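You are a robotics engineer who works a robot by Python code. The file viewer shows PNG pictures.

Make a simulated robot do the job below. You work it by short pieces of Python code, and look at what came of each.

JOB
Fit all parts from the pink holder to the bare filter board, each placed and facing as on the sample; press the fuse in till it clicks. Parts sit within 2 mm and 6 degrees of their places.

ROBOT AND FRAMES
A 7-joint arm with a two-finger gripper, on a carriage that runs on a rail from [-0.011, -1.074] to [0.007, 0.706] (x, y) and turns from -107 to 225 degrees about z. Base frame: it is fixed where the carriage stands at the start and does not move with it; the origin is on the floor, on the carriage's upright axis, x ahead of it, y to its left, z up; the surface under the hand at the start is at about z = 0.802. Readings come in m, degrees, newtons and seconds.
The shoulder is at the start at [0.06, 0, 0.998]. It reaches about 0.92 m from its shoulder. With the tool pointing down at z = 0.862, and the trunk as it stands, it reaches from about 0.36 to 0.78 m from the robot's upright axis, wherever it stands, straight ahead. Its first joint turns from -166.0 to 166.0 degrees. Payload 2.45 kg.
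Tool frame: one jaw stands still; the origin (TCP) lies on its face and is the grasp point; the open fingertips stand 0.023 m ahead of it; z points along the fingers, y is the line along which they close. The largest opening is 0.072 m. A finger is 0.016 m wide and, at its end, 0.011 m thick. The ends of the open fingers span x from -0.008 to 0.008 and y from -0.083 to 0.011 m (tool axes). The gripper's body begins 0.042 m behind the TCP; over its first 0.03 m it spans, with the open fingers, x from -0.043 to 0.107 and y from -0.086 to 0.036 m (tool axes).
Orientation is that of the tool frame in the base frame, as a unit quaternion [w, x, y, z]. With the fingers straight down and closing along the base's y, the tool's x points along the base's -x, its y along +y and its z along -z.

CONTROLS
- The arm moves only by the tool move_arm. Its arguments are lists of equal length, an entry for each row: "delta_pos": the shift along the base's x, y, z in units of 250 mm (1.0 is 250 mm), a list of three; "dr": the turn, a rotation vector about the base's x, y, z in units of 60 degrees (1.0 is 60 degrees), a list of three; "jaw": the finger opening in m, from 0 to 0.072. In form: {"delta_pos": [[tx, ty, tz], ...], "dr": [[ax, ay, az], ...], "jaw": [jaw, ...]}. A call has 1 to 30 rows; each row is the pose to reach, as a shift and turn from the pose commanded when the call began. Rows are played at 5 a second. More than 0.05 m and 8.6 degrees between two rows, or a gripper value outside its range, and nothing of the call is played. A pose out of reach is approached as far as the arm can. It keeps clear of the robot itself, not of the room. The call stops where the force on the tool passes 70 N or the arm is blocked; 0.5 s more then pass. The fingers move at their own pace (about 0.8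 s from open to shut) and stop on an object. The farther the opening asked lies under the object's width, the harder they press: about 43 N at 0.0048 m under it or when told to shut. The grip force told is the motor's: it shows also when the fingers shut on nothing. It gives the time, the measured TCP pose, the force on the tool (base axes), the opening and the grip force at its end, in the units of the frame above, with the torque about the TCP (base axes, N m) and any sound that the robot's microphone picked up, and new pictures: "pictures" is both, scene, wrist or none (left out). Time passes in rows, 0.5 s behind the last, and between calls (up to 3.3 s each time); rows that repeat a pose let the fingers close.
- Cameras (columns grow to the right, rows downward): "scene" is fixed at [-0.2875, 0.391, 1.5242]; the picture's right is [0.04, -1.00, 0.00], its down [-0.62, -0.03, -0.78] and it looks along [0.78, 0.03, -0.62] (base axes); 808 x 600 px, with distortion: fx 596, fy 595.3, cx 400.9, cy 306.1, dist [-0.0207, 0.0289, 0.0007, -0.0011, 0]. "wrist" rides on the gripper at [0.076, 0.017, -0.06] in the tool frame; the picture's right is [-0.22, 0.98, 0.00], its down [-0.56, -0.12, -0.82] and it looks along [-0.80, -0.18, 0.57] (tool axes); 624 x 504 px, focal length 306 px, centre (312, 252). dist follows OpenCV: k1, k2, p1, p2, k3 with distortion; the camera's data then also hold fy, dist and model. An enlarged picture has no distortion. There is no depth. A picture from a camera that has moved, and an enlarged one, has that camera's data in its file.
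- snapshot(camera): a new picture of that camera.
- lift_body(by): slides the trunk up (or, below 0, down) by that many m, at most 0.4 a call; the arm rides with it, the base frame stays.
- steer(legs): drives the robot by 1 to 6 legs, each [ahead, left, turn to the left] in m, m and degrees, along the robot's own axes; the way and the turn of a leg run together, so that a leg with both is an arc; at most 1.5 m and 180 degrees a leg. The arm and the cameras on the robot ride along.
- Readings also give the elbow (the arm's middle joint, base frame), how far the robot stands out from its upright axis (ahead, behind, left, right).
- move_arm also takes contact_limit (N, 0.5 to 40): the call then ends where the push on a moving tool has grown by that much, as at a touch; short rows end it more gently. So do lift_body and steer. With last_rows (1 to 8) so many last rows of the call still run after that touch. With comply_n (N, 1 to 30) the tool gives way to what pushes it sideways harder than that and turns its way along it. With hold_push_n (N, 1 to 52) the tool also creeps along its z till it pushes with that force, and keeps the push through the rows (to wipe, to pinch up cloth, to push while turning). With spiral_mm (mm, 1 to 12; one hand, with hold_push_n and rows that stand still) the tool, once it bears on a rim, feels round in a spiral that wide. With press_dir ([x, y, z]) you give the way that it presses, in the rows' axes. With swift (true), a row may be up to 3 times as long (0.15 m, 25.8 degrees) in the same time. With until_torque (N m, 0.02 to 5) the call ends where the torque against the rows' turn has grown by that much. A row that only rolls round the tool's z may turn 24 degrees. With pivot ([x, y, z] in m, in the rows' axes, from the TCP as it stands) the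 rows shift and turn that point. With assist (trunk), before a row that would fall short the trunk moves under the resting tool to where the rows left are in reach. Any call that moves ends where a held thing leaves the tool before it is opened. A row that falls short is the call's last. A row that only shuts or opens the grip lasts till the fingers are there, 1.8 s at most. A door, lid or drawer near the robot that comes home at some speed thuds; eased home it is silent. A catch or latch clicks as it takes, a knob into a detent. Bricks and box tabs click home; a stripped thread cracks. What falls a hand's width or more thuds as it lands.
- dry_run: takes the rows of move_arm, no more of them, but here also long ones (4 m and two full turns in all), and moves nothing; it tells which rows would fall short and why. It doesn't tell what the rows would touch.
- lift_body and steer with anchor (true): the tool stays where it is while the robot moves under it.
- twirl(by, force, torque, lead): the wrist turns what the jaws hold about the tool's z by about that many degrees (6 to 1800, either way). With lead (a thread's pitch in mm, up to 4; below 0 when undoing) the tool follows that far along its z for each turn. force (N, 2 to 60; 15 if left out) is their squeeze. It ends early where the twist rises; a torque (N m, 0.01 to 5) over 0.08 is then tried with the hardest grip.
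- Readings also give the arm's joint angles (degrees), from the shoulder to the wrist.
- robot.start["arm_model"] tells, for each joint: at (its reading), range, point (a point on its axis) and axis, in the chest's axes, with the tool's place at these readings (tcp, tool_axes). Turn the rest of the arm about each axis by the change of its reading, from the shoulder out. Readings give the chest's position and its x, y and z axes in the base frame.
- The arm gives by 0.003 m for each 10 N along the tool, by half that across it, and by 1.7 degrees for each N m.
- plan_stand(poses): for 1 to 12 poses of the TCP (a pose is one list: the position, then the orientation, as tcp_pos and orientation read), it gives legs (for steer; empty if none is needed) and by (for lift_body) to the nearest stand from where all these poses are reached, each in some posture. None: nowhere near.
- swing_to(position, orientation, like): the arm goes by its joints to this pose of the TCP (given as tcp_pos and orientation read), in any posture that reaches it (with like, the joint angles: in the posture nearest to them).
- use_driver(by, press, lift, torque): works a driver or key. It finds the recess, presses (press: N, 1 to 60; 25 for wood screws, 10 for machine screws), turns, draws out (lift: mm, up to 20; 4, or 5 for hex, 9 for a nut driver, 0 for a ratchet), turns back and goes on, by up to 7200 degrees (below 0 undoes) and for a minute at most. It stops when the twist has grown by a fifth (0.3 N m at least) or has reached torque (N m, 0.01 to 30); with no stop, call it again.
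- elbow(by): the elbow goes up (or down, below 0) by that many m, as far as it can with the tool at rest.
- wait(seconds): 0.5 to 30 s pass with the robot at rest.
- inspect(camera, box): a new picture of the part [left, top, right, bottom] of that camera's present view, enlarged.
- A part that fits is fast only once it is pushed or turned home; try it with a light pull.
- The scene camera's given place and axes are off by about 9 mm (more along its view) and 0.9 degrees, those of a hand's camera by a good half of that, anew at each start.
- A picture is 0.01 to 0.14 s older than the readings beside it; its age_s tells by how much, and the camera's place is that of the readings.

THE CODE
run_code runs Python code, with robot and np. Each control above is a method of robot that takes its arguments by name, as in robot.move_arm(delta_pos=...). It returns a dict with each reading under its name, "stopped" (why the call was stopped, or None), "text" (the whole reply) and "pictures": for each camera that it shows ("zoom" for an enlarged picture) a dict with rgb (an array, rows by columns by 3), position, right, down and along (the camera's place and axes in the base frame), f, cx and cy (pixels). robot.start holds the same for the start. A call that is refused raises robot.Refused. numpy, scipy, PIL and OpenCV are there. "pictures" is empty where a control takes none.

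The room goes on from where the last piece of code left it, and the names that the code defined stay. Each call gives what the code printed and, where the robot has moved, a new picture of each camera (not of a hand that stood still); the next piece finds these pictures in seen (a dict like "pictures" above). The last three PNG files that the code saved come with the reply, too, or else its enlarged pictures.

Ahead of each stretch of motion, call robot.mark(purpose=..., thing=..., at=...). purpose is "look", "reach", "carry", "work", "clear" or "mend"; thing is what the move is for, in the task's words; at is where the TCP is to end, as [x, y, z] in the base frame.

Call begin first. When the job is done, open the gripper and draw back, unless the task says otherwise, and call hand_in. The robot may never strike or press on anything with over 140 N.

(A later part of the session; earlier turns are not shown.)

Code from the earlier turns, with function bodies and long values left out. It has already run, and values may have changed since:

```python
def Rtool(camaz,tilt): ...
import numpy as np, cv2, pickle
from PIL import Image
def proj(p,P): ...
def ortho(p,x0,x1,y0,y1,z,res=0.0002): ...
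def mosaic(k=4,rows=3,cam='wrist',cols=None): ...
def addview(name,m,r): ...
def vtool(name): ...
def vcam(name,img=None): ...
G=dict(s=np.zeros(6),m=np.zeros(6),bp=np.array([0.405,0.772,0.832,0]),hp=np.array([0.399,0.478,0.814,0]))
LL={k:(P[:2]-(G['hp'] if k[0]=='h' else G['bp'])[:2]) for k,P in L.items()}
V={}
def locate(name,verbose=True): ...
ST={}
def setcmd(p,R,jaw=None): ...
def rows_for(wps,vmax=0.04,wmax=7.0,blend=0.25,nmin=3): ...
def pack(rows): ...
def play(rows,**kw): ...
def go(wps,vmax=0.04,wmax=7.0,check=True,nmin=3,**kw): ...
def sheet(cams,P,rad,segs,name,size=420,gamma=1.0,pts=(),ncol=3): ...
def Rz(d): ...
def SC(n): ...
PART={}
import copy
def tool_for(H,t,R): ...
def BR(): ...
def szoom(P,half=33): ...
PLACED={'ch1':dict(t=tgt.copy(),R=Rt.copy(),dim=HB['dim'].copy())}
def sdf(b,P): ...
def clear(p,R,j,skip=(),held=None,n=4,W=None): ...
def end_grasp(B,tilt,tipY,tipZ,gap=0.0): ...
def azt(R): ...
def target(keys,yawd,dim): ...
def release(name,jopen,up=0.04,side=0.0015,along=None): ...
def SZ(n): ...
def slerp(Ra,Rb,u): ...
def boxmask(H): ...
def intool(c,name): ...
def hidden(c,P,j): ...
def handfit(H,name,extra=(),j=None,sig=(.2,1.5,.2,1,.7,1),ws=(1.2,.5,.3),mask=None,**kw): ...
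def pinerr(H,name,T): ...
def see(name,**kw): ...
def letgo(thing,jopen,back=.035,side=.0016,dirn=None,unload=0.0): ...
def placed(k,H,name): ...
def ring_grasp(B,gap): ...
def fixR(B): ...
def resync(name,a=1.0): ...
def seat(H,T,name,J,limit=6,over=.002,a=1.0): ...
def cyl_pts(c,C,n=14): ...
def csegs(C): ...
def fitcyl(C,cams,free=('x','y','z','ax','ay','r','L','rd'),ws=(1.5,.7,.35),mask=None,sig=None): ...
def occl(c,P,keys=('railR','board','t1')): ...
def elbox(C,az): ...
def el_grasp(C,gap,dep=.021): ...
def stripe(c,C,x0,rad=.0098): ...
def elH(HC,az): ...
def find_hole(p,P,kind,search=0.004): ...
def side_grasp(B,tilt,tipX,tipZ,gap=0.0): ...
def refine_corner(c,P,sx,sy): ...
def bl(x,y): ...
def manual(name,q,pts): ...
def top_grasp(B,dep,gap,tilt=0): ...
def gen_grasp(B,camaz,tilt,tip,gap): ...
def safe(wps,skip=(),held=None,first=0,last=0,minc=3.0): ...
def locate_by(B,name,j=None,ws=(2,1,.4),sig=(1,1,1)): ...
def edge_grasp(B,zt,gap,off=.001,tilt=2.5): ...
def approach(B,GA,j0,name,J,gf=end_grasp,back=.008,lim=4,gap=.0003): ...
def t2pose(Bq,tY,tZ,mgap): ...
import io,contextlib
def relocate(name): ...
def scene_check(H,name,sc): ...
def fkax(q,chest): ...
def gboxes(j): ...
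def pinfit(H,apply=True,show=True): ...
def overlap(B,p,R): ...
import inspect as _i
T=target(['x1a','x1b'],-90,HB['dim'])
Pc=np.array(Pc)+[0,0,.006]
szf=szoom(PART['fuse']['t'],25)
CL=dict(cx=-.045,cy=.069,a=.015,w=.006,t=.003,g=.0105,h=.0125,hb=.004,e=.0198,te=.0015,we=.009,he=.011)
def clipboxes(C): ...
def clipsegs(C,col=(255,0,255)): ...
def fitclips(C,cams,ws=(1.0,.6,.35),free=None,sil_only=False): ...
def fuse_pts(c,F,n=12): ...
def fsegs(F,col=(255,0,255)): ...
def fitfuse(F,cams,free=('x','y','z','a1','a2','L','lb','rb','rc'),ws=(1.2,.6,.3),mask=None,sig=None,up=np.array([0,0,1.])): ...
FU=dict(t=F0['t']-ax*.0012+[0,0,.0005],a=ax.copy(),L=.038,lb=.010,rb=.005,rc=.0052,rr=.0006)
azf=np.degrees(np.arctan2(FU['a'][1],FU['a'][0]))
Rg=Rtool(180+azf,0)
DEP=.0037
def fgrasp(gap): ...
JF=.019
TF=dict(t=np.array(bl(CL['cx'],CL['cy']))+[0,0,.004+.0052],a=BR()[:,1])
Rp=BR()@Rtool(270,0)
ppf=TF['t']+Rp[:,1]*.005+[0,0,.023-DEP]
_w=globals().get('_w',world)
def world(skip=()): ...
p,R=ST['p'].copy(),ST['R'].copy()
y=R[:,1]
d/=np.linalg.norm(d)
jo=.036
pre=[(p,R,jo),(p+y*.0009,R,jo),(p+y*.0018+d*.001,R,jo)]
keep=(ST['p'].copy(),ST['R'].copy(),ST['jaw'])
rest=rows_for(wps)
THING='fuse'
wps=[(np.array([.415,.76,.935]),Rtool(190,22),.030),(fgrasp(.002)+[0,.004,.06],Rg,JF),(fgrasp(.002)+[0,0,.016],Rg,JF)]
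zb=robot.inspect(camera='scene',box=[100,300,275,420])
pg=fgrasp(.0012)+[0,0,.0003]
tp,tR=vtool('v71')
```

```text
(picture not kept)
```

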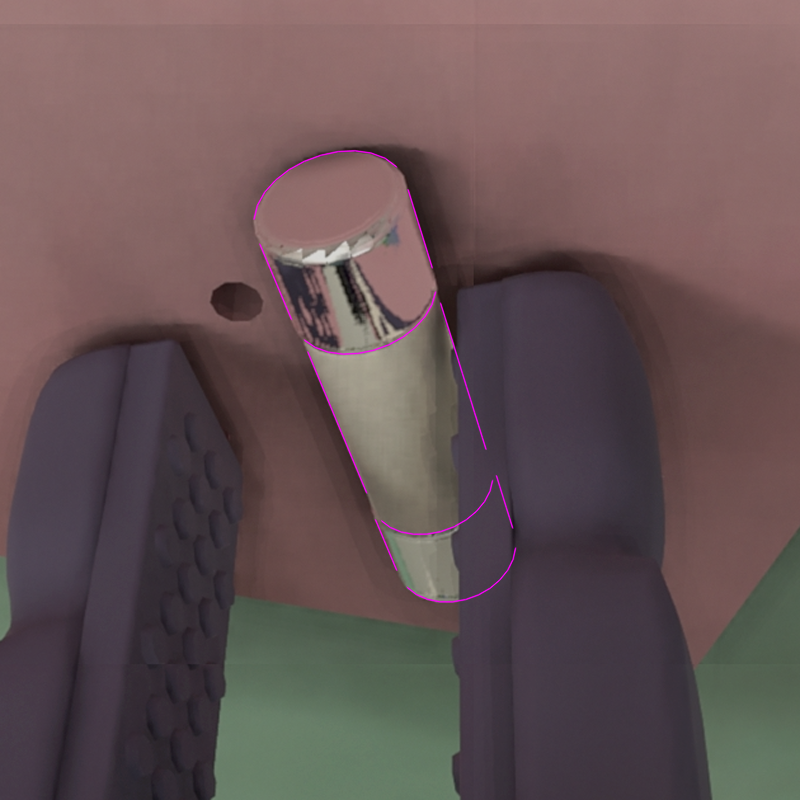

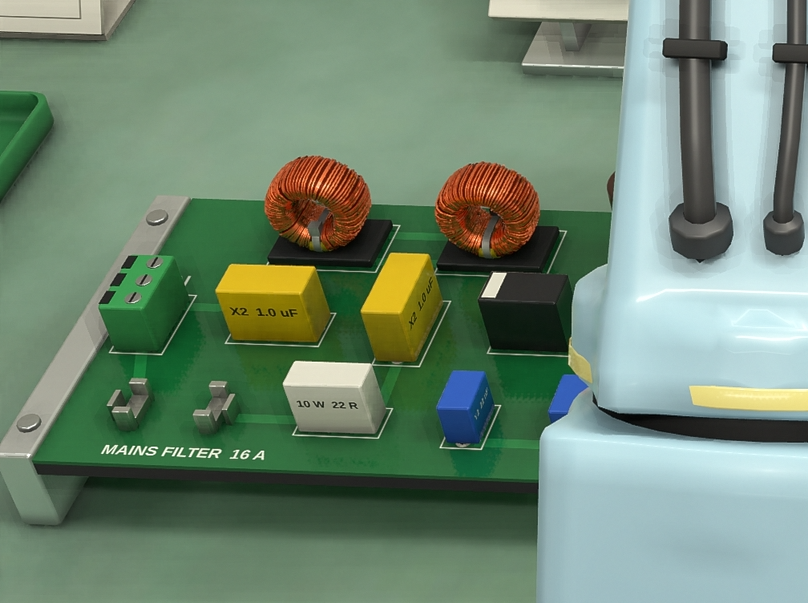

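```python
J=.0048
p=ST['p']+[0,0,-.0011]; R=ST['R']
r=play([(p,R,JF),(p,R,JF),(p,R,J),(p,R,J)])
see('v72')
def f_to_tool(F,name):
    tp,tR=vtool(name); N=dict(F); N['t']=tR.T@(F['t']-tp); N['a']=tR.T@F['a']; return N
def f_to_base(F,name):
    tp,tR=vtool(name); N=dict(F); N['t']=tR@F['t']+tp; N['a']=tR@F['a']; return N
F2=copy.deepcopy(FU)
hm=lambda name,j: (lambda ci,c,P,kd: hidden(intool(c,name),vtool(name)[1].T@(P-vtool(name)[0]),j))
fitfuse(F2,[vcam('v72')],free=('x','y','a1'),ws=(1.0,.5,.25),mask=hm('v72',.010))
HF=f_to_tool(F2,'v72'); print(np.round(HF['t']*1e3,2),np.round(HF['a'],4))
F3=copy.deepcopy(F2); fitfuse(F3,[vcam('v72')],free=('x','y','z','a1','a2'),ws=(.4,.25),mask=hm('v72',.010)); print(np.round(f_to_tool(F3,'v72')['t']*1e3,2))
sheet([vcam('v72')],F2['t'],.03,fsegs(F2),'s',800,.9)
```

```text
t 219.1 tcp [0.4597, 0.5828, 0.8355] off cmd mm [ 0.6 -0.1  0.1] deg [-0.3 -0.2  0.1] F [0.3, -0.6, 0.7] w 0.0094 gf 16.4 q [1.7, 34.0, 8.8, 128.0, -22.0, 21.7, -13.1] stopped None
   extra {'mean force': [0.03, 0.02, -0.03], "joints allow a turn about the tool's z of": [340.0, -200.0]}
v72 6 holes; offset mm [-1.0708  0.1137  0.    ] sd [0.1005 0.1685 0.    ]
v72 6 rms mm 0.009 d [ 0.84 -0.08  0.4 ] [-0.03 -0.01 -0.06]
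v72 6 holes; offset mm [-0.0007 -0.0021  0.    ] sd [0.0086 0.0032 0.    ]
v72 6 rms mm 0.007 d [ 0.84 -0.08  0.4 ] [-0.03  0.   -0.06]
n 49 med 0.051 {'t': array([462.27, 577.82, 816.92]), 'a': array([0.881, 0.473, 0.   ]), 'L': np.float64(37.9), 'lb': np.float64(9.78), 'rb': np.float64(5.02), 'rc': np.float64(5.19), 'rr': np.float64(0.6)}
[ 0.19 -5.02 18.98] [-1.     -0.0049  0.0021]
n 57 med 0.023 {'t': array([461.78, 577.76, 817.51]), 'a': array([ 0.88 ,  0.475, -0.001]), 'L': np.float64(37.9), 'lb': np.float64(9.78), 'rb': np.float64(5.02), 'rc': np.float64(5.19), 'rr': np.float64(0.6)}
[ 0.65 -4.84 18.4 ]
at 219 s; pictures: scene, wrist, _.png, s.png
```

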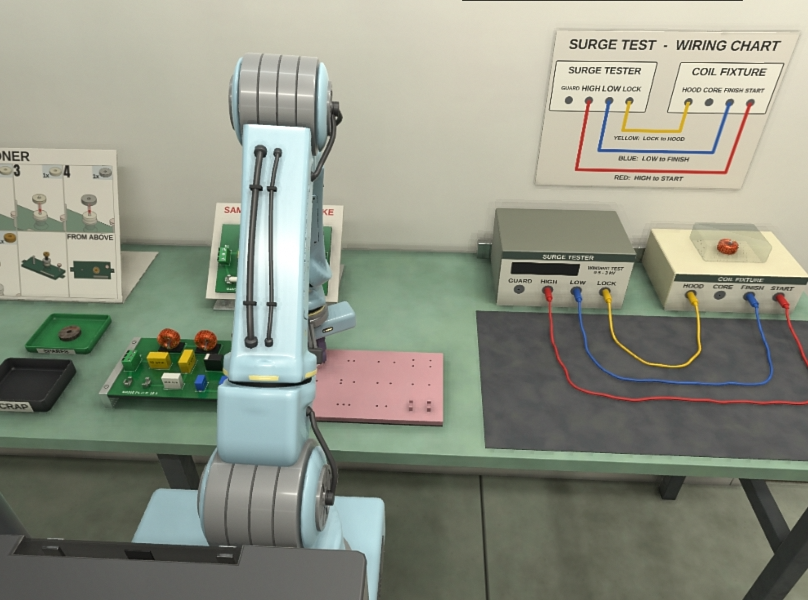

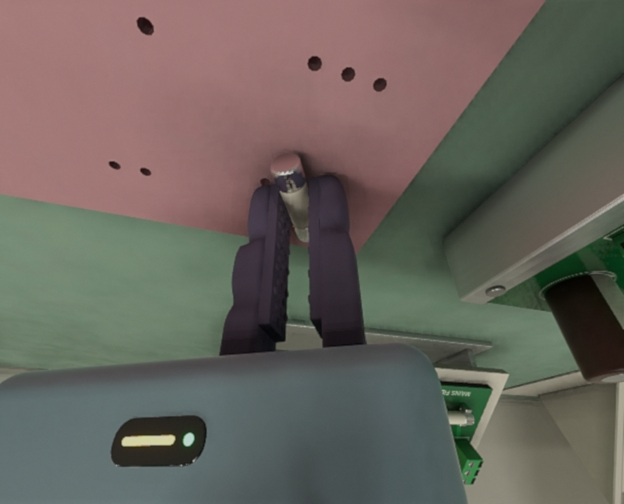

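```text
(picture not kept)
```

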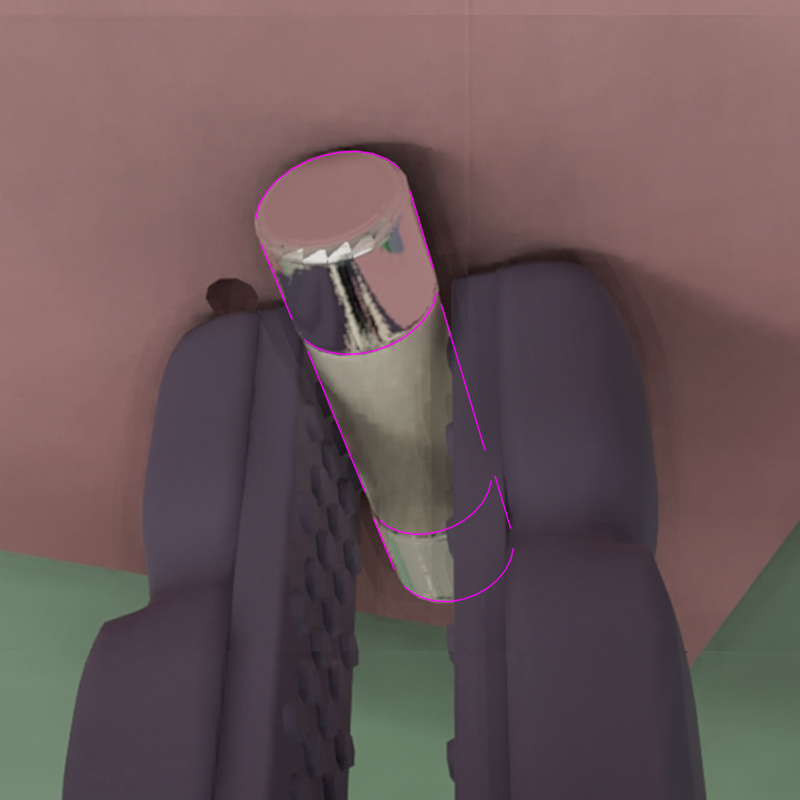

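```python
for n in ('v70','v71','v72'):
    if n=='v71':
        V[n]['obs']={k:v for k,v in V[n]['obs'].items() if k in V['v72']['obs']}; locate(n)
    for fr in (('x','y','a1'),('x','y','z','a1','a2')):
        F3=copy.deepcopy(FU if n!='v72' else F2)
        with contextlib.redirect_stdout(io.StringIO()): fitfuse(F3,[vcam(n)],free=fr,ws=(.5,.25,.25),mask=hm(n,.010 if n!='v70' else .019))
        d=F3['t']-FU['t']; print(n,len(fr),'along %.2f lat %.2f up %.2f'%(d@FU['a']*1e3,d@np.cross([0,0,1],FU['a'])*1e3,d[2]*1e3),np.round(F3['a'],4),'tool',np.round(f_to_tool(F3,n)['t']*1e3,2))
print(ST['r']['text'])
```

```text
v70 3 along 0.02 lat -0.01 up 0.00 [0.8779 0.4788 0.    ] tool [-1.22 -6.43 35.  ]
v70 5 along -0.05 lat -0.00 up 0.04 [ 0.8788  0.4772 -0.0053] tool [-1.15 -6.43 34.96]
v71 6 rms mm 0.006 d [0.1  0.16 0.72] [-0.02  0.01 -0.02]
v71 3 along 0.04 lat 0.04 up 0.00 [0.8764 0.4816 0.    ] tool [ 0.22 -5.32 20.1 ]
v71 5 along -0.05 lat 0.11 up 0.14 [0.8752 0.4837 0.0025] tool [ 0.31 -5.26 19.96]
v72 3 along 0.34 lat 0.25 up 0.00 [0.8811 0.4729 0.    ] tool [ 0.19 -5.03 18.98]
v72 5 along -0.12 lat 0.44 up 0.58 [ 0.8805  0.4741 -0.0024] tool [ 0.64 -4.85 18.4 ]
clock: 219.1
tcp_pos: [0.4597, 0.5828, 0.8355]
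orientation: [0.001, -0.246, 0.969, -0.003]
contact_force: [0.3, -0.6, 0.7]
mean force: [0.03, 0.02, -0.03]
ft_torque: [0.0, -0.03, 0.05]
grip_width: 0.0094
grasp_force: 16.4
joint angles: [1.7, 34.0, 8.8, 128.0, -22.0, 21.7, -13.1]
elbow: [0.3259, 0.5463, 1.3132]
joints allow a turn about the tool's z of: [340.0, -200.0]
trunk travel left (down, up): [-0.48, 0.11]
robot x, y, heading: [0.0021, 0.547, -0.5]
stands out: [0.511, 0.228, 0.367, 1.834]
chest position: [0.0056, 0.5486, 0.9967]
chest axes: [[1.0, -0.0066, 0.0], [0.0066, 1.0, 0.0], [0.0, 0.0, 1.0]]
at 219 s; pictures: none, as the robot has not moved
```

```python
HF['t']=np.array([.00053,-.00492,.01855]); HF['a']=np.array([-1,-.0040,.002]); HF['a']/=np.linalg.norm(HF['a'])
xh=HF['a']; zh=np.array([0,0,-1.]); zh=zh-(zh@xh)*xh; zh/=np.linalg.norm(zh)
HB=dict(t=HF['t'].copy(),R=np.c_[xh,np.cross(zh,xh),zh],dim=np.array([.038,.0104,.0104]),pins=[(-.0145,0),(.0145,0)])
T=dict(t=TF['t'].copy(),R=BR()@Rz(90),dim=HB['dim'])
pp,RR=tool_for(HB,T['t'],T['R']); print(pp,azt(RR))
p0,R0=ST['p'],ST['R']
wps=[(p0+[-.002,.002,.045],R0,J),(np.array([.41,.68,.925]),Rtool(235,0),J),(pp+[0,-.012,.055],RR,J),(pp+[0,0,.014],RR,J)]
safe(wps,skip=['fuse'],held=HB,first=2)
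robot.mark(purpose='carry',thing=THING,at=(pp+[0,0,.014]).tolist())
r=go(wps,vmax=.035)
addview('v73',mosaic(4,3),ST['r'])
Fb=f_to_base(HF,'v73')
sheet([vcam('v73')],Pc+[0,0,.005],.04,lambda c:fsegs(Fb)(c)+clipsegs(CL,(0,255,255))(c),'s',1000,.9)
```

```text
[0.3684 0.8559 0.8615] (np.float64(269.6), np.float64(0.1), np.float64(-0.0))
path 49 [(8.4, ('held', 'clip0'), 48), (8.4, ('held', 'clip1'), 48), (8.4, ('held', 'clip4'), 48), (15.9, ('held', 'holder'), 2), (26.2, ('held', 'res'), 44)]
dry: every row is in reach
t 222.4 tcp [0.369, 0.8539, 0.8746] off cmd mm [ 0.6 -2.  -0.9] deg [ 0.2 -0.3 -0.1] F [-0.3, 0.6, -0.2] w 0.0094 gf 16.4 q [-25.2, 33.6, 26.2, 120.7, -37.5, 36.1, -27.1] stopped None
   extra {"joints allow a turn about the tool's z of": [360.0, -170.0]}
at 222 s; pictures: scene, wrist, s.png
```

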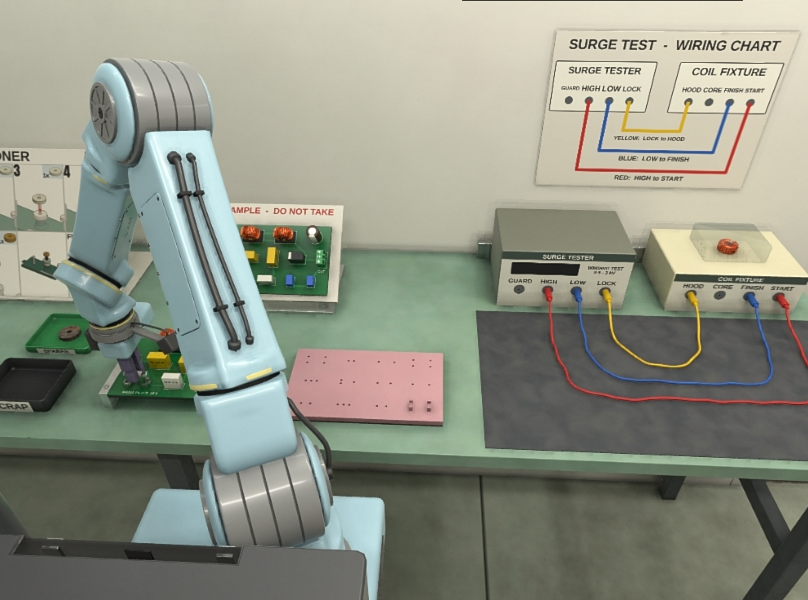

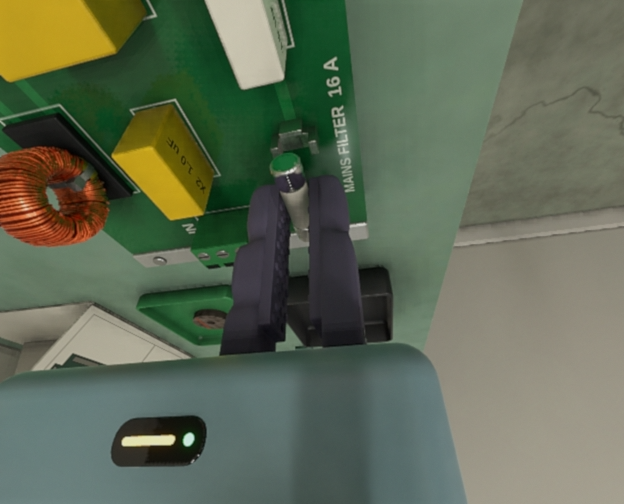

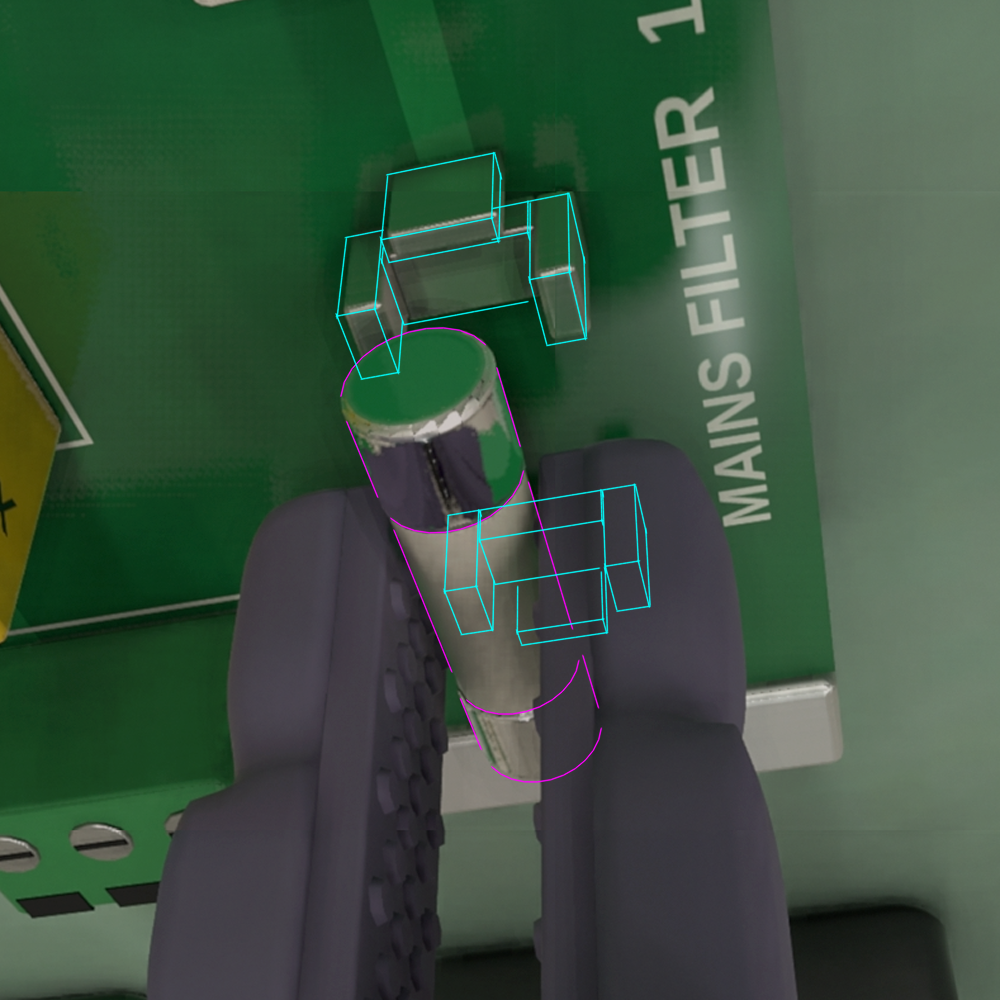

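```python
zb0=G['bp'][2]
def ort(c,P,h,res=.00005): return ortho(c,P[0]-h,P[0]+h,P[1]-h,P[1]+h,zb0,res)
big=lambda c: ortho(c,.345,.435,.78,.90,zb0,.00015)
Image.fromarray(np.vstack([np.hstack([big(vcam('v5')),big(vcam('v73'))]),np.hstack([big(vcam('v6')),big(SC('bl'))])])).save('s1.png')
s73=szoom(TF['t']+[0,0,.007],20)
sheet([s73],TF['t']+[0,0,.007],.032,lambda c:fsegs(Fb)(c)+clipsegs(CL,(0,255,255))(c),'s',900,.9)
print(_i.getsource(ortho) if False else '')
```

```text
at 222 s; pictures: s1.png, s.png
```

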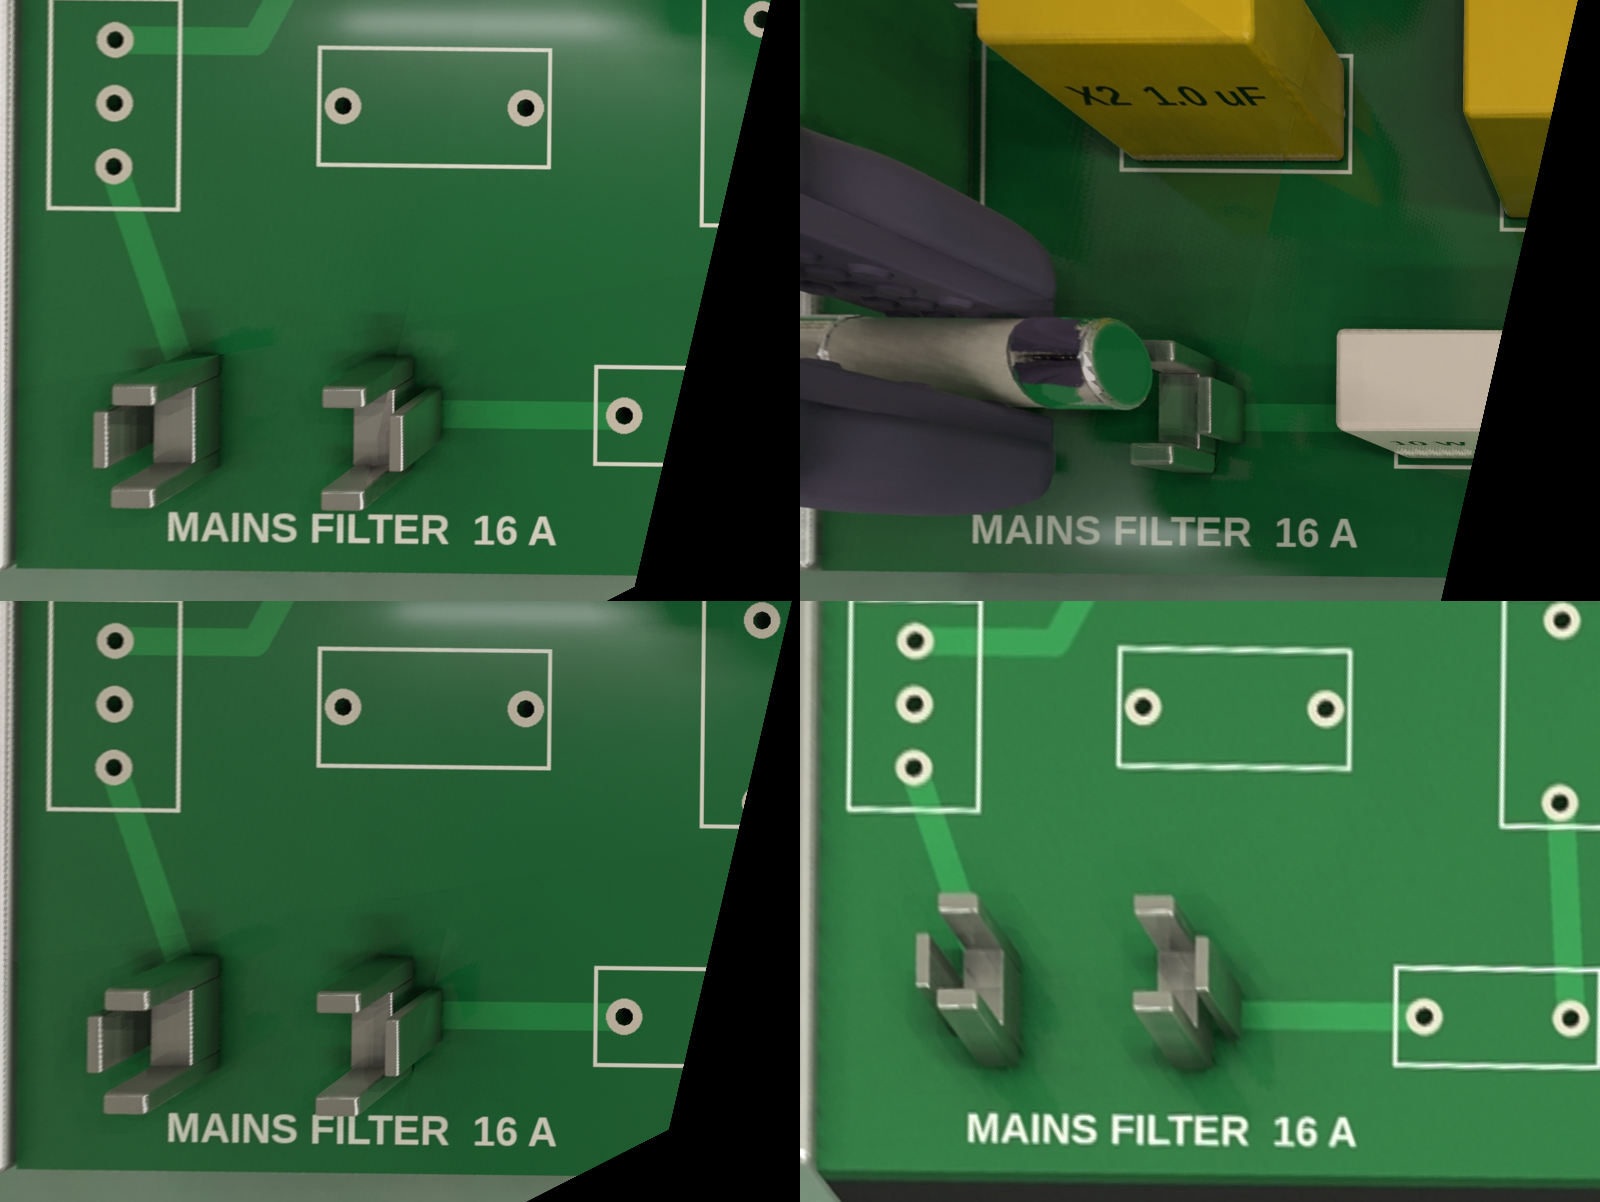

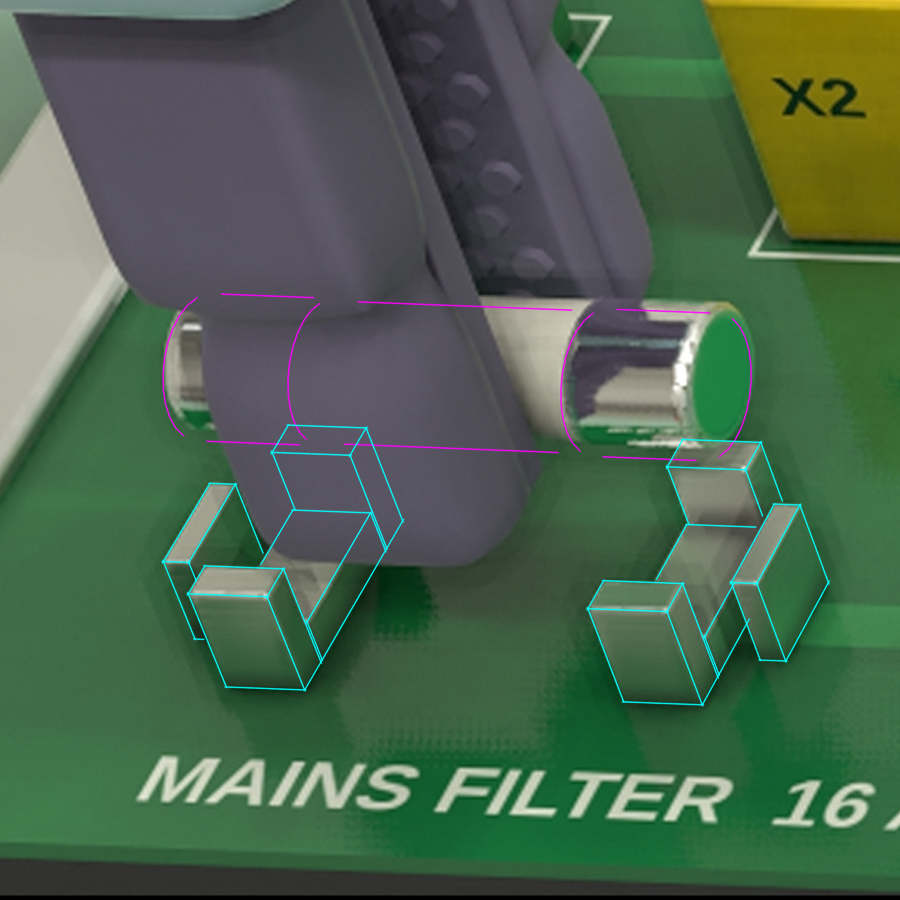

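```python
px=lambda u,v: np.array([.435-v*.00015,.90-u*.00015,zb0])
TEX={'tM':(px(190,528),.003),'tN':(px(268,530),.003),'tE':(px(405,530),.003),'tR':(px(435,531),.003),'t16':(px(495,531),.003),'tA':(px(540,532),.003),
     'txl':(px(318,165),.0011),'txr':(px(549,168),.0011),'txb':(px(550,50),.0009),'trs':(px(595,464),.0011),'tx2':(px(701,225),.0011)}
def hp(im):
    g=im[...,0].astype('f4'); return cv2.GaussianBlur(g,(0,0),1.5)
def locate_tex(name,ref='v5',show=False):
    for it in range(2):
        c=vcam(name); obs={}; out={}
        for k,(P,h) in TEX.items():
            m=.0016 if it==0 else .0004; res=.00005
            a=hp(ort(vcam(ref),P,h)); b=hp(ort(c,P,h+m))
            if b.min()<=0: continue
            M=cv2.matchTemplate(b,a,cv2.TM_CCOEFF_NORMED); i,j=np.unravel_index(M.argmax(),M.shape)
            if M[i,j]<.85 or not(0<i<M.shape[0]-1 and 0<j<M.shape[1]-1): continue
            sp=lambda l,c_,r:.5*(l-r)/(l-2*c_+r)
            di=i+sp(*M[i-1:i+2,j])-(M.shape[0]-1)/2; dj=j+sp(*M[i,j-1:j+2])-(M.shape[1]-1)/2
            Q=P-[di*res,dj*res,0]; obs[k]=(proj(c,Q)[0]-[c['cx'],c['cy']])/c['f']; out[k]=(np.round((Q-P)[:2]*1e3,2).tolist(),round(float(M[i,j]),2))
        if show: print(out)
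        for k in obs: LL[k]=(BR().T@(TEX[k][0]-G['bp'][:3]))[:2]
        V[name]['obs']=obs; locate(name,verbose=it==1)
        for k in obs: LL.pop(k)
        V[name]['tex']=obs; V[name]['obs']={}
locate_tex('v73',show=True)
Fb=f_to_base(HF,'v73'); print('fuse - target mm',np.round(BR().T@(Fb['t']-TF['t'])*1e3,2),np.round(BR().T@Fb['a'],4))
F4=copy.deepcopy(Fb); 
fm=lambda name: (lambda ci,c,P,kd: hidden(intool(c,name),vtool(name)[1].T@(P-vtool(name)[0]),.0094))
fitfuse(F4,[vcam('v73'),s73],free=('x','y','z','a1','a2'),ws=(.5,.25,.25),mask=fm('v73'))
print('fit - target mm',np.round(BR().T@(F4['t']-TF['t'])*1e3,2),np.round(BR().T@F4['a'],4),'tool',np.round(f_to_tool(F4,'v73')['t']*1e3,2))
sheet([vcam('v73'),s73],TF['t']+[0,0,.007],.03,lambda c:fsegs(Fb)(c)+clipsegs(CL,(0,255,255))(c),'s',900,.9)
```

```text
{'tM': ([-0.41, -0.62], 0.99), 'tN': ([-0.4, -0.53], 0.97), 'tR': ([-0.4, -0.33], 0.94), 't16': ([-0.37, -0.25], 1.0), 'tA': ([-0.37, -0.2], 1.0), 'txl': ([-0.77, -0.42], 0.99), 'txr': ([-0.74, -0.15], 1.0), 'txb': ([-0.86, -0.19], 0.99), 'trs': ([-0.41, -0.11], 1.0), 'tx2': ([-0.65, 0.02], 1.0)}
{'tM': ([0.01, -0.02], 0.99), 'tN': ([0.02, -0.03], 0.98), 'tR': ([0.01, -0.03], 0.94), 't16': ([0.03, -0.03], 1.0), 'tA': ([0.03, -0.03], 1.0), 'txl': ([0.04, -0.02], 1.0), 'txr': ([0.02, -0.02], 1.0), 'txb': ([-0.0, -0.05], 0.99), 'trs': ([0.05, -0.0], 1.0), 'tx2': ([0.03, 0.0], 1.0)}
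v73 10 rms mm 0.013 d [ 0.34 -0.16  0.76] [ 0.07 -0.   -0.03]
fuse - target mm [ 1.42 -2.07 14.  ] [0.0012 1.     0.0042]
n 85 med 0.028 {'t': array([374.54, 853.18, 857.3 ]), 'a': array([0.007, 1.   , 0.015]), 'L': np.float64(37.9), 'lb': np.float64(9.78), 'rb': np.float64(5.02), 'rc': np.float64(5.19), 'rr': np.float64(0.6)}
fit - target mm [ 1.28 -2.22 14.35] [-0.004   0.9999  0.0154] tool [ 0.68 -4.78 18.2 ]
at 222 s; pictures: s.png
```

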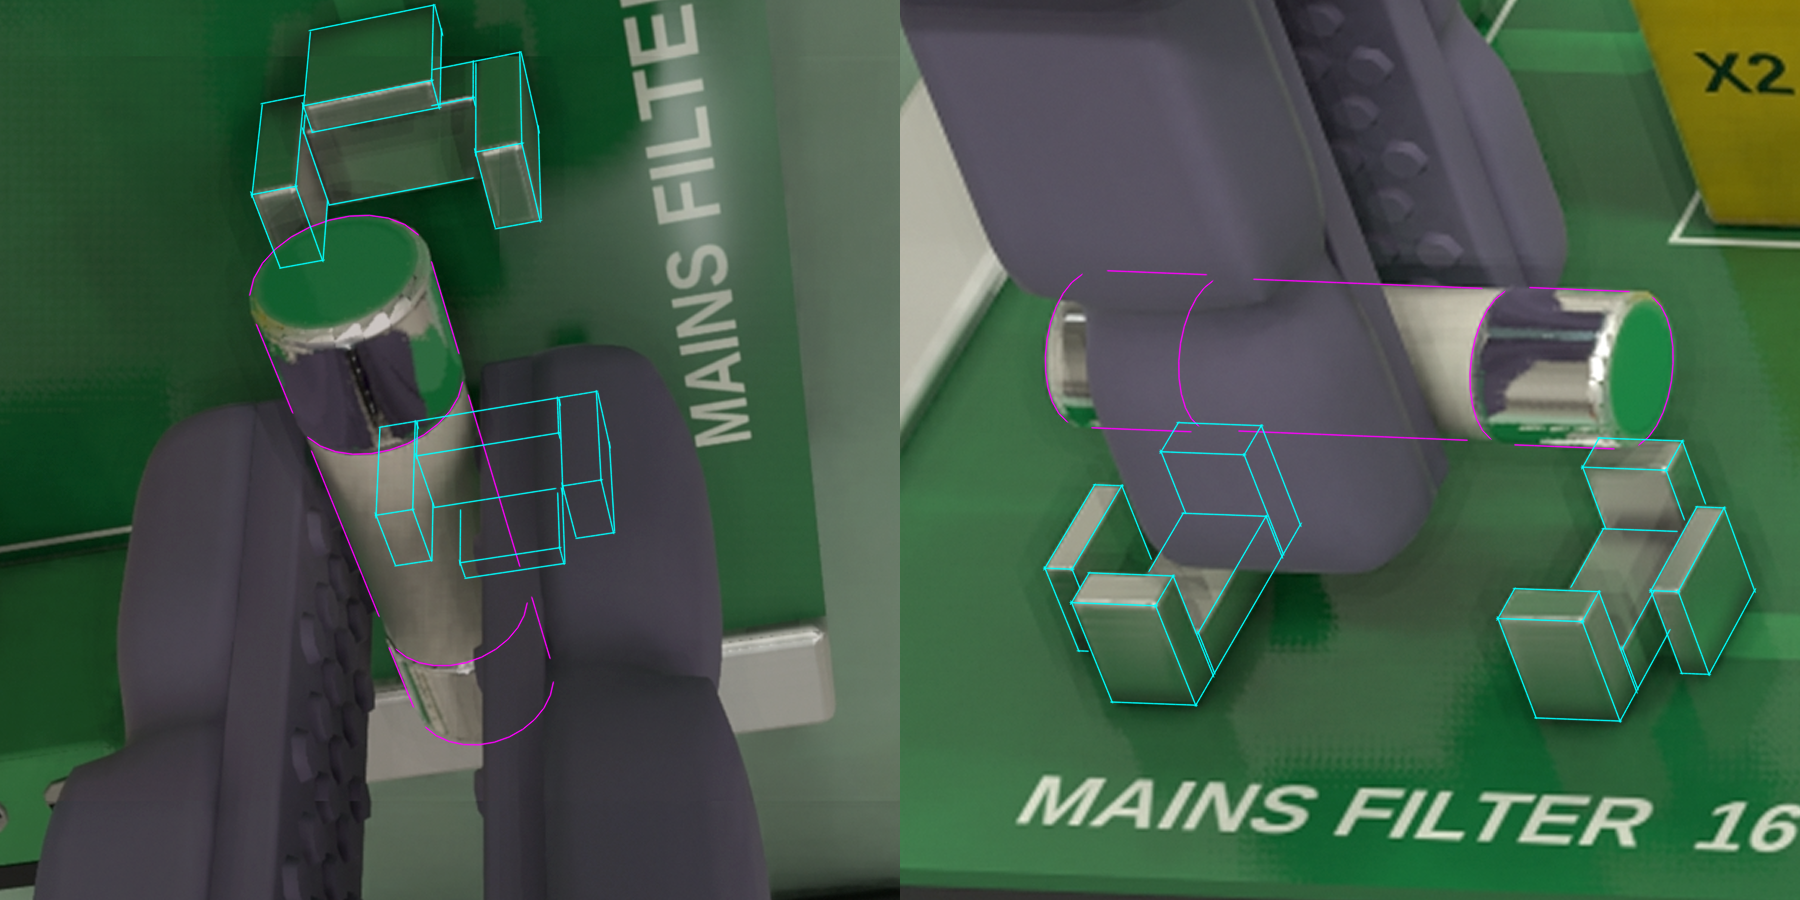

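```python
resync('v73',.62); J=0.0
robot.mark(purpose='carry',thing=THING,at=(pp+[0,0,.006]).tolist())
rows=[(p,R,J) for p,R,_ in rows_for([(pp+[0,0,.006],RR,J)],vmax=.004)]
r=play(rows)
def fcheck(name,scene=True):
    global s_,F4,Fb
    addview(name,mosaic(4,3),ST['r']); locate_tex(name)
    Fb=f_to_base(HF,name); print('fuse - target mm',np.round(BR().T@(Fb['t']-TF['t'])*1e3,2),np.round(BR().T@Fb['a'],4))
    s_=szoom(TF['t']+[0,0,.004],20); F4=copy.deepcopy(Fb); bs=clipboxes(CL)
    def m(ci,c,P,kd):
        u=c['position']-P; u/=np.linalg.norm(u); Q=P+np.arange(0,.03,.0005)[:,None]*u
        return fm(name)(ci,c,P,kd) or any(sdf(b,Q).min()<.0003 for b in bs)
    fitfuse(F4,[vcam(name),s_],free=('x','y','z','a1','a2'),ws=(.5,.25,.25),mask=m,sig=(1,1,1,.2,.2))
    print('fit - target mm',np.round(BR().T@(F4['t']-TF['t'])*1e3,2),np.round(BR().T@F4['a'],4),'tool',np.round(f_to_tool(F4,name)['t']*1e3,2))
    sheet([vcam(name),s_],TF['t']+[0,0,.003],.03,lambda c:fsegs(F4)(c)+clipsegs(CL,(0,255,255))(c),'s',900,.9)
fcheck('v74')
```

```text
resync mm [ 1.31 -2.15 -0.02] deg [ 0.24 -0.27 -0.07] x 0.62
t 223.9 tcp [0.3681, 0.8575, 0.8674] off cmd mm [-0.3  1.6 -0.1] deg [ 0.2 -0.3 -0.1] F [-0.2, -0.2, -0.1] w 0.0086 gf 42.3 q [-26.2, 34.6, 25.4, 120.7, -38.0, 35.0, -25.8] stopped None
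   extra {"joints allow a turn about the tool's z of": [360.0, -170.0]}
v74 10 rms mm 0.013 d [ 0.69 -0.54  0.75] [ 0.02  0.01 -0.05]
fuse - target mm [0.39 0.84 5.99] [0.0012 1.     0.0043]
n 84 med 0.037 {'t': array([373.43, 856.2 , 849.03]), 'a': array([0.013, 1.   , 0.005]), 'L': np.float64(37.9), 'lb': np.float64(9.78), 'rb': np.float64(5.02), 'rc': np.float64(5.19), 'rr': np.float64(0.6)}
fit - target mm [0.13 0.79 6.08] [0.0012 1.     0.0051] tool [ 0.58 -4.66 18.46]
at 224 s; pictures: scene, wrist, s.png
```

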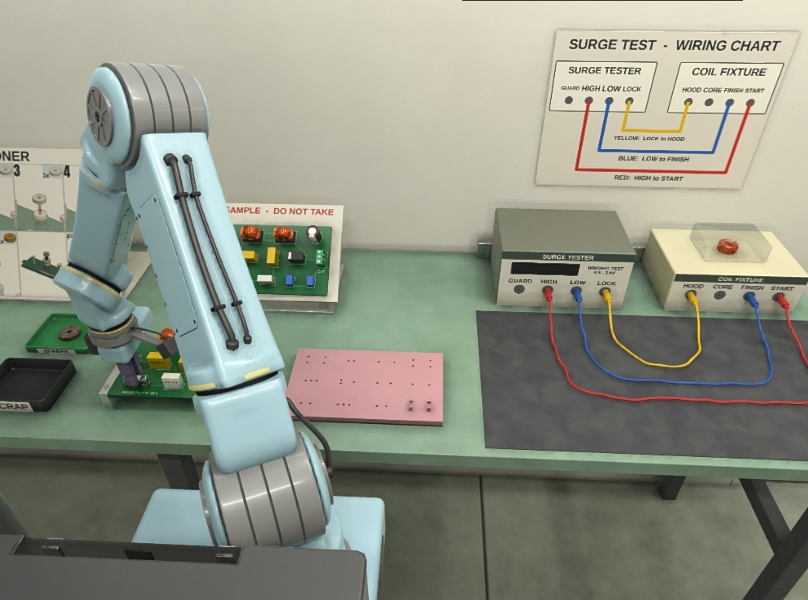

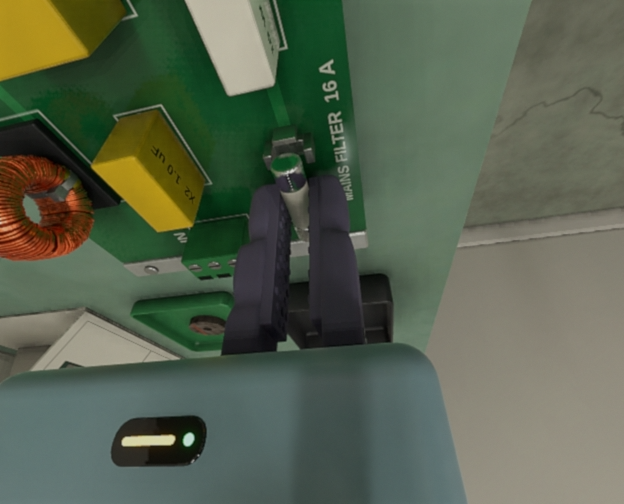

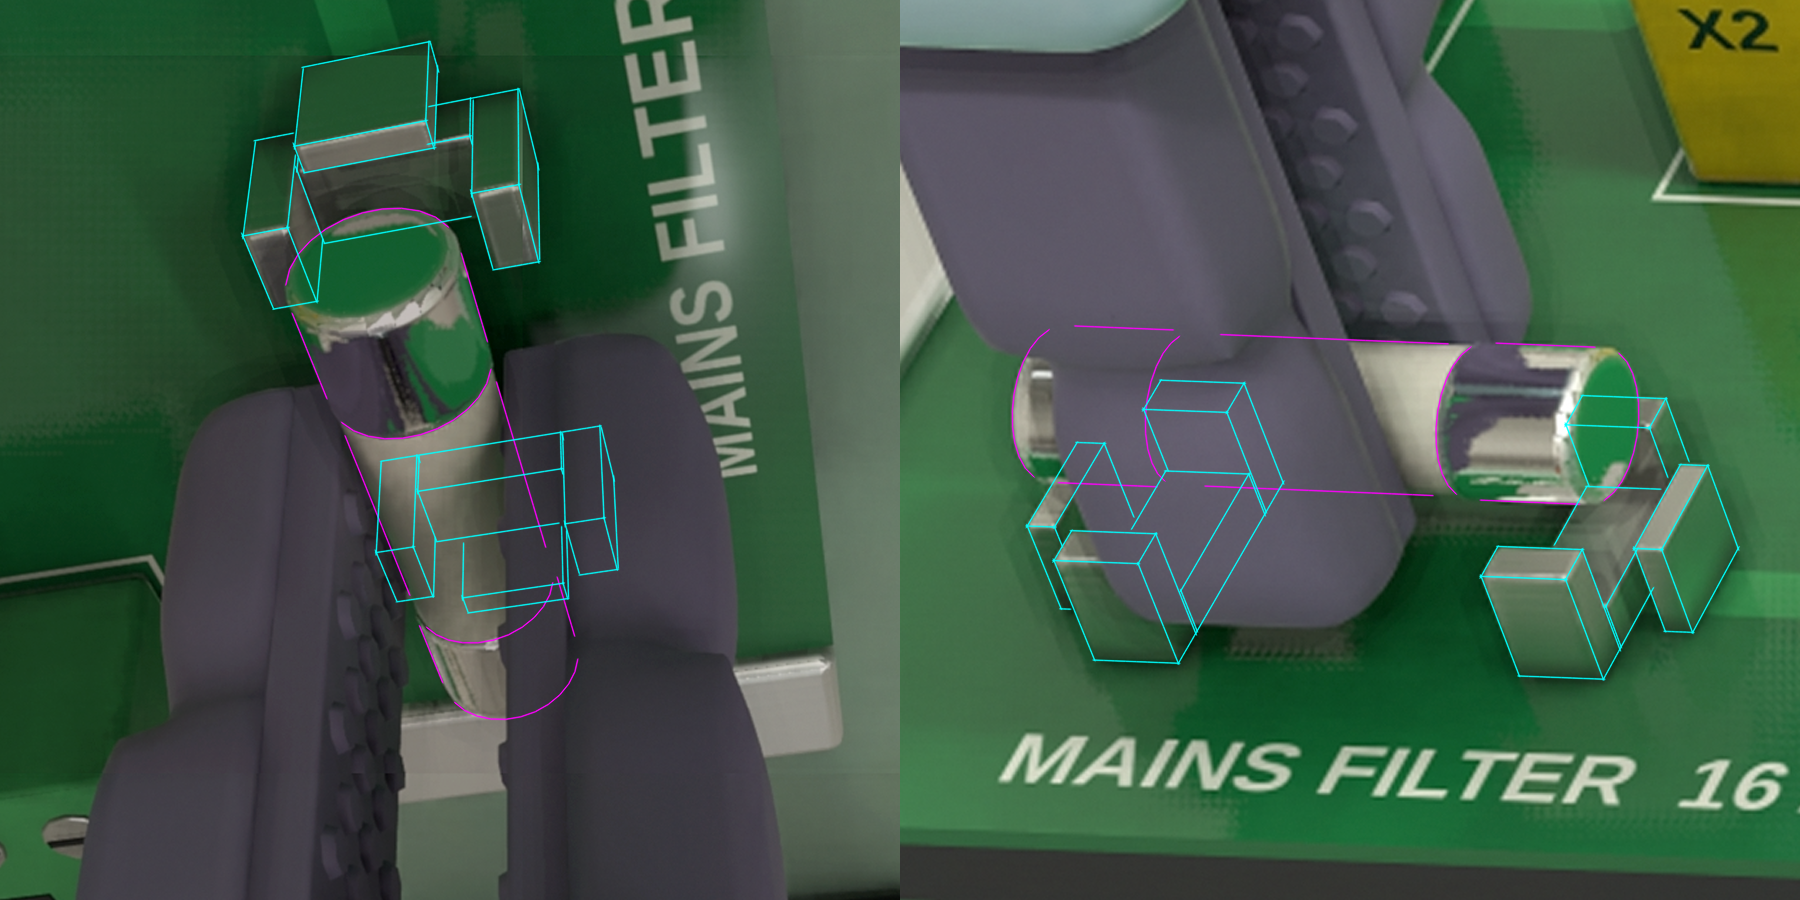

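```python
HF=f_to_tool(F4,'v74'); HF['a']=np.array([-1,-.004,.0015]); HF['a']/=np.linalg.norm(HF['a']); HB['t']=HF['t'].copy()
r=seat(HB,T,'v74',J,limit=5,over=.002,a=.7)
print(r['text'])
fcheck('v75')
```

```text
resync mm [ 0.32  0.76 -0.03] deg [ 0.25 -0.26 -0.07] x 0.7
t 225.2 tcp [0.3678, 0.8568, 0.8677] off cmd mm [0. 0. 0.] deg [0. 0. 0.] F [0.7, -0.6, 0.3] w 0.0086 gf 42.6 q [-26.1, 34.9, 25.5, 120.3, -37.9, 35.9, -26.4] stopped stopped in row 4: the force on the tool changed by as much as was asked; the commanded pose now lies on the row's line, as far along as the tool got
   extra {"joints allow a turn about the tool's z of": [360.0, -170.0], 'stopped in row 4': "the force on the tool changed by as much as was asked; the commanded pose now lies on the row's line, as far along as the tool got"}
clock: 225.2
tcp_pos: [0.3678, 0.8568, 0.8677]
orientation: [-0.002, -0.704, 0.71, 0.0]
contact_force: [0.7, -0.6, 0.3]
ft_torque: [0.0, -0.05, -0.02]
grip_width: 0.0086
grasp_force: 42.6
joint angles: [-26.1, 34.9, 25.5, 120.3, -37.9, 35.9, -26.4]
elbow: [0.2906, 0.6774, 1.3131]
joints allow a turn about the tool's z of: [360.0, -170.0]
trunk travel left (down, up): [-0.48, 0.11]
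robot x, y, heading: [0.0021, 0.547, -0.5]
stands out: [0.439, 0.228, 0.37, 1.834]
chest position: [0.0057, 0.5486, 0.9967]
chest axes: [[1.0, -0.0066, -0.0001], [0.0066, 1.0, 0.0], [0.0001, 0.0, 1.0]]
stopped in row 4: the force on the tool changed by as much as was asked; the commanded pose now lies on the row's line, as far along as the tool got
v75 10 rms mm 0.014 d [ 0.77 -0.37 -0.53] [ 0.03 -0.   -0.05]
fuse - target mm [ 0.02 -0.07  5.62] [ 0.0019  1.     -0.0041]
n 87 med 0.039 {'t': array([373.29, 855.35, 848.58]), 'a': array([ 0.012,  1.   , -0.004]), 'L': np.float64(37.9), 'lb': np.float64(9.78), 'rb': np.float64(5.02), 'rc': np.float64(5.19), 'rr': np.float64(0.6)}
fit - target mm [ 0.   -0.06  5.63] [ 0.001   1.     -0.0038] tool [ 0.58 -4.64 18.45]
at 225 s; pictures: scene, wrist, s.png
```

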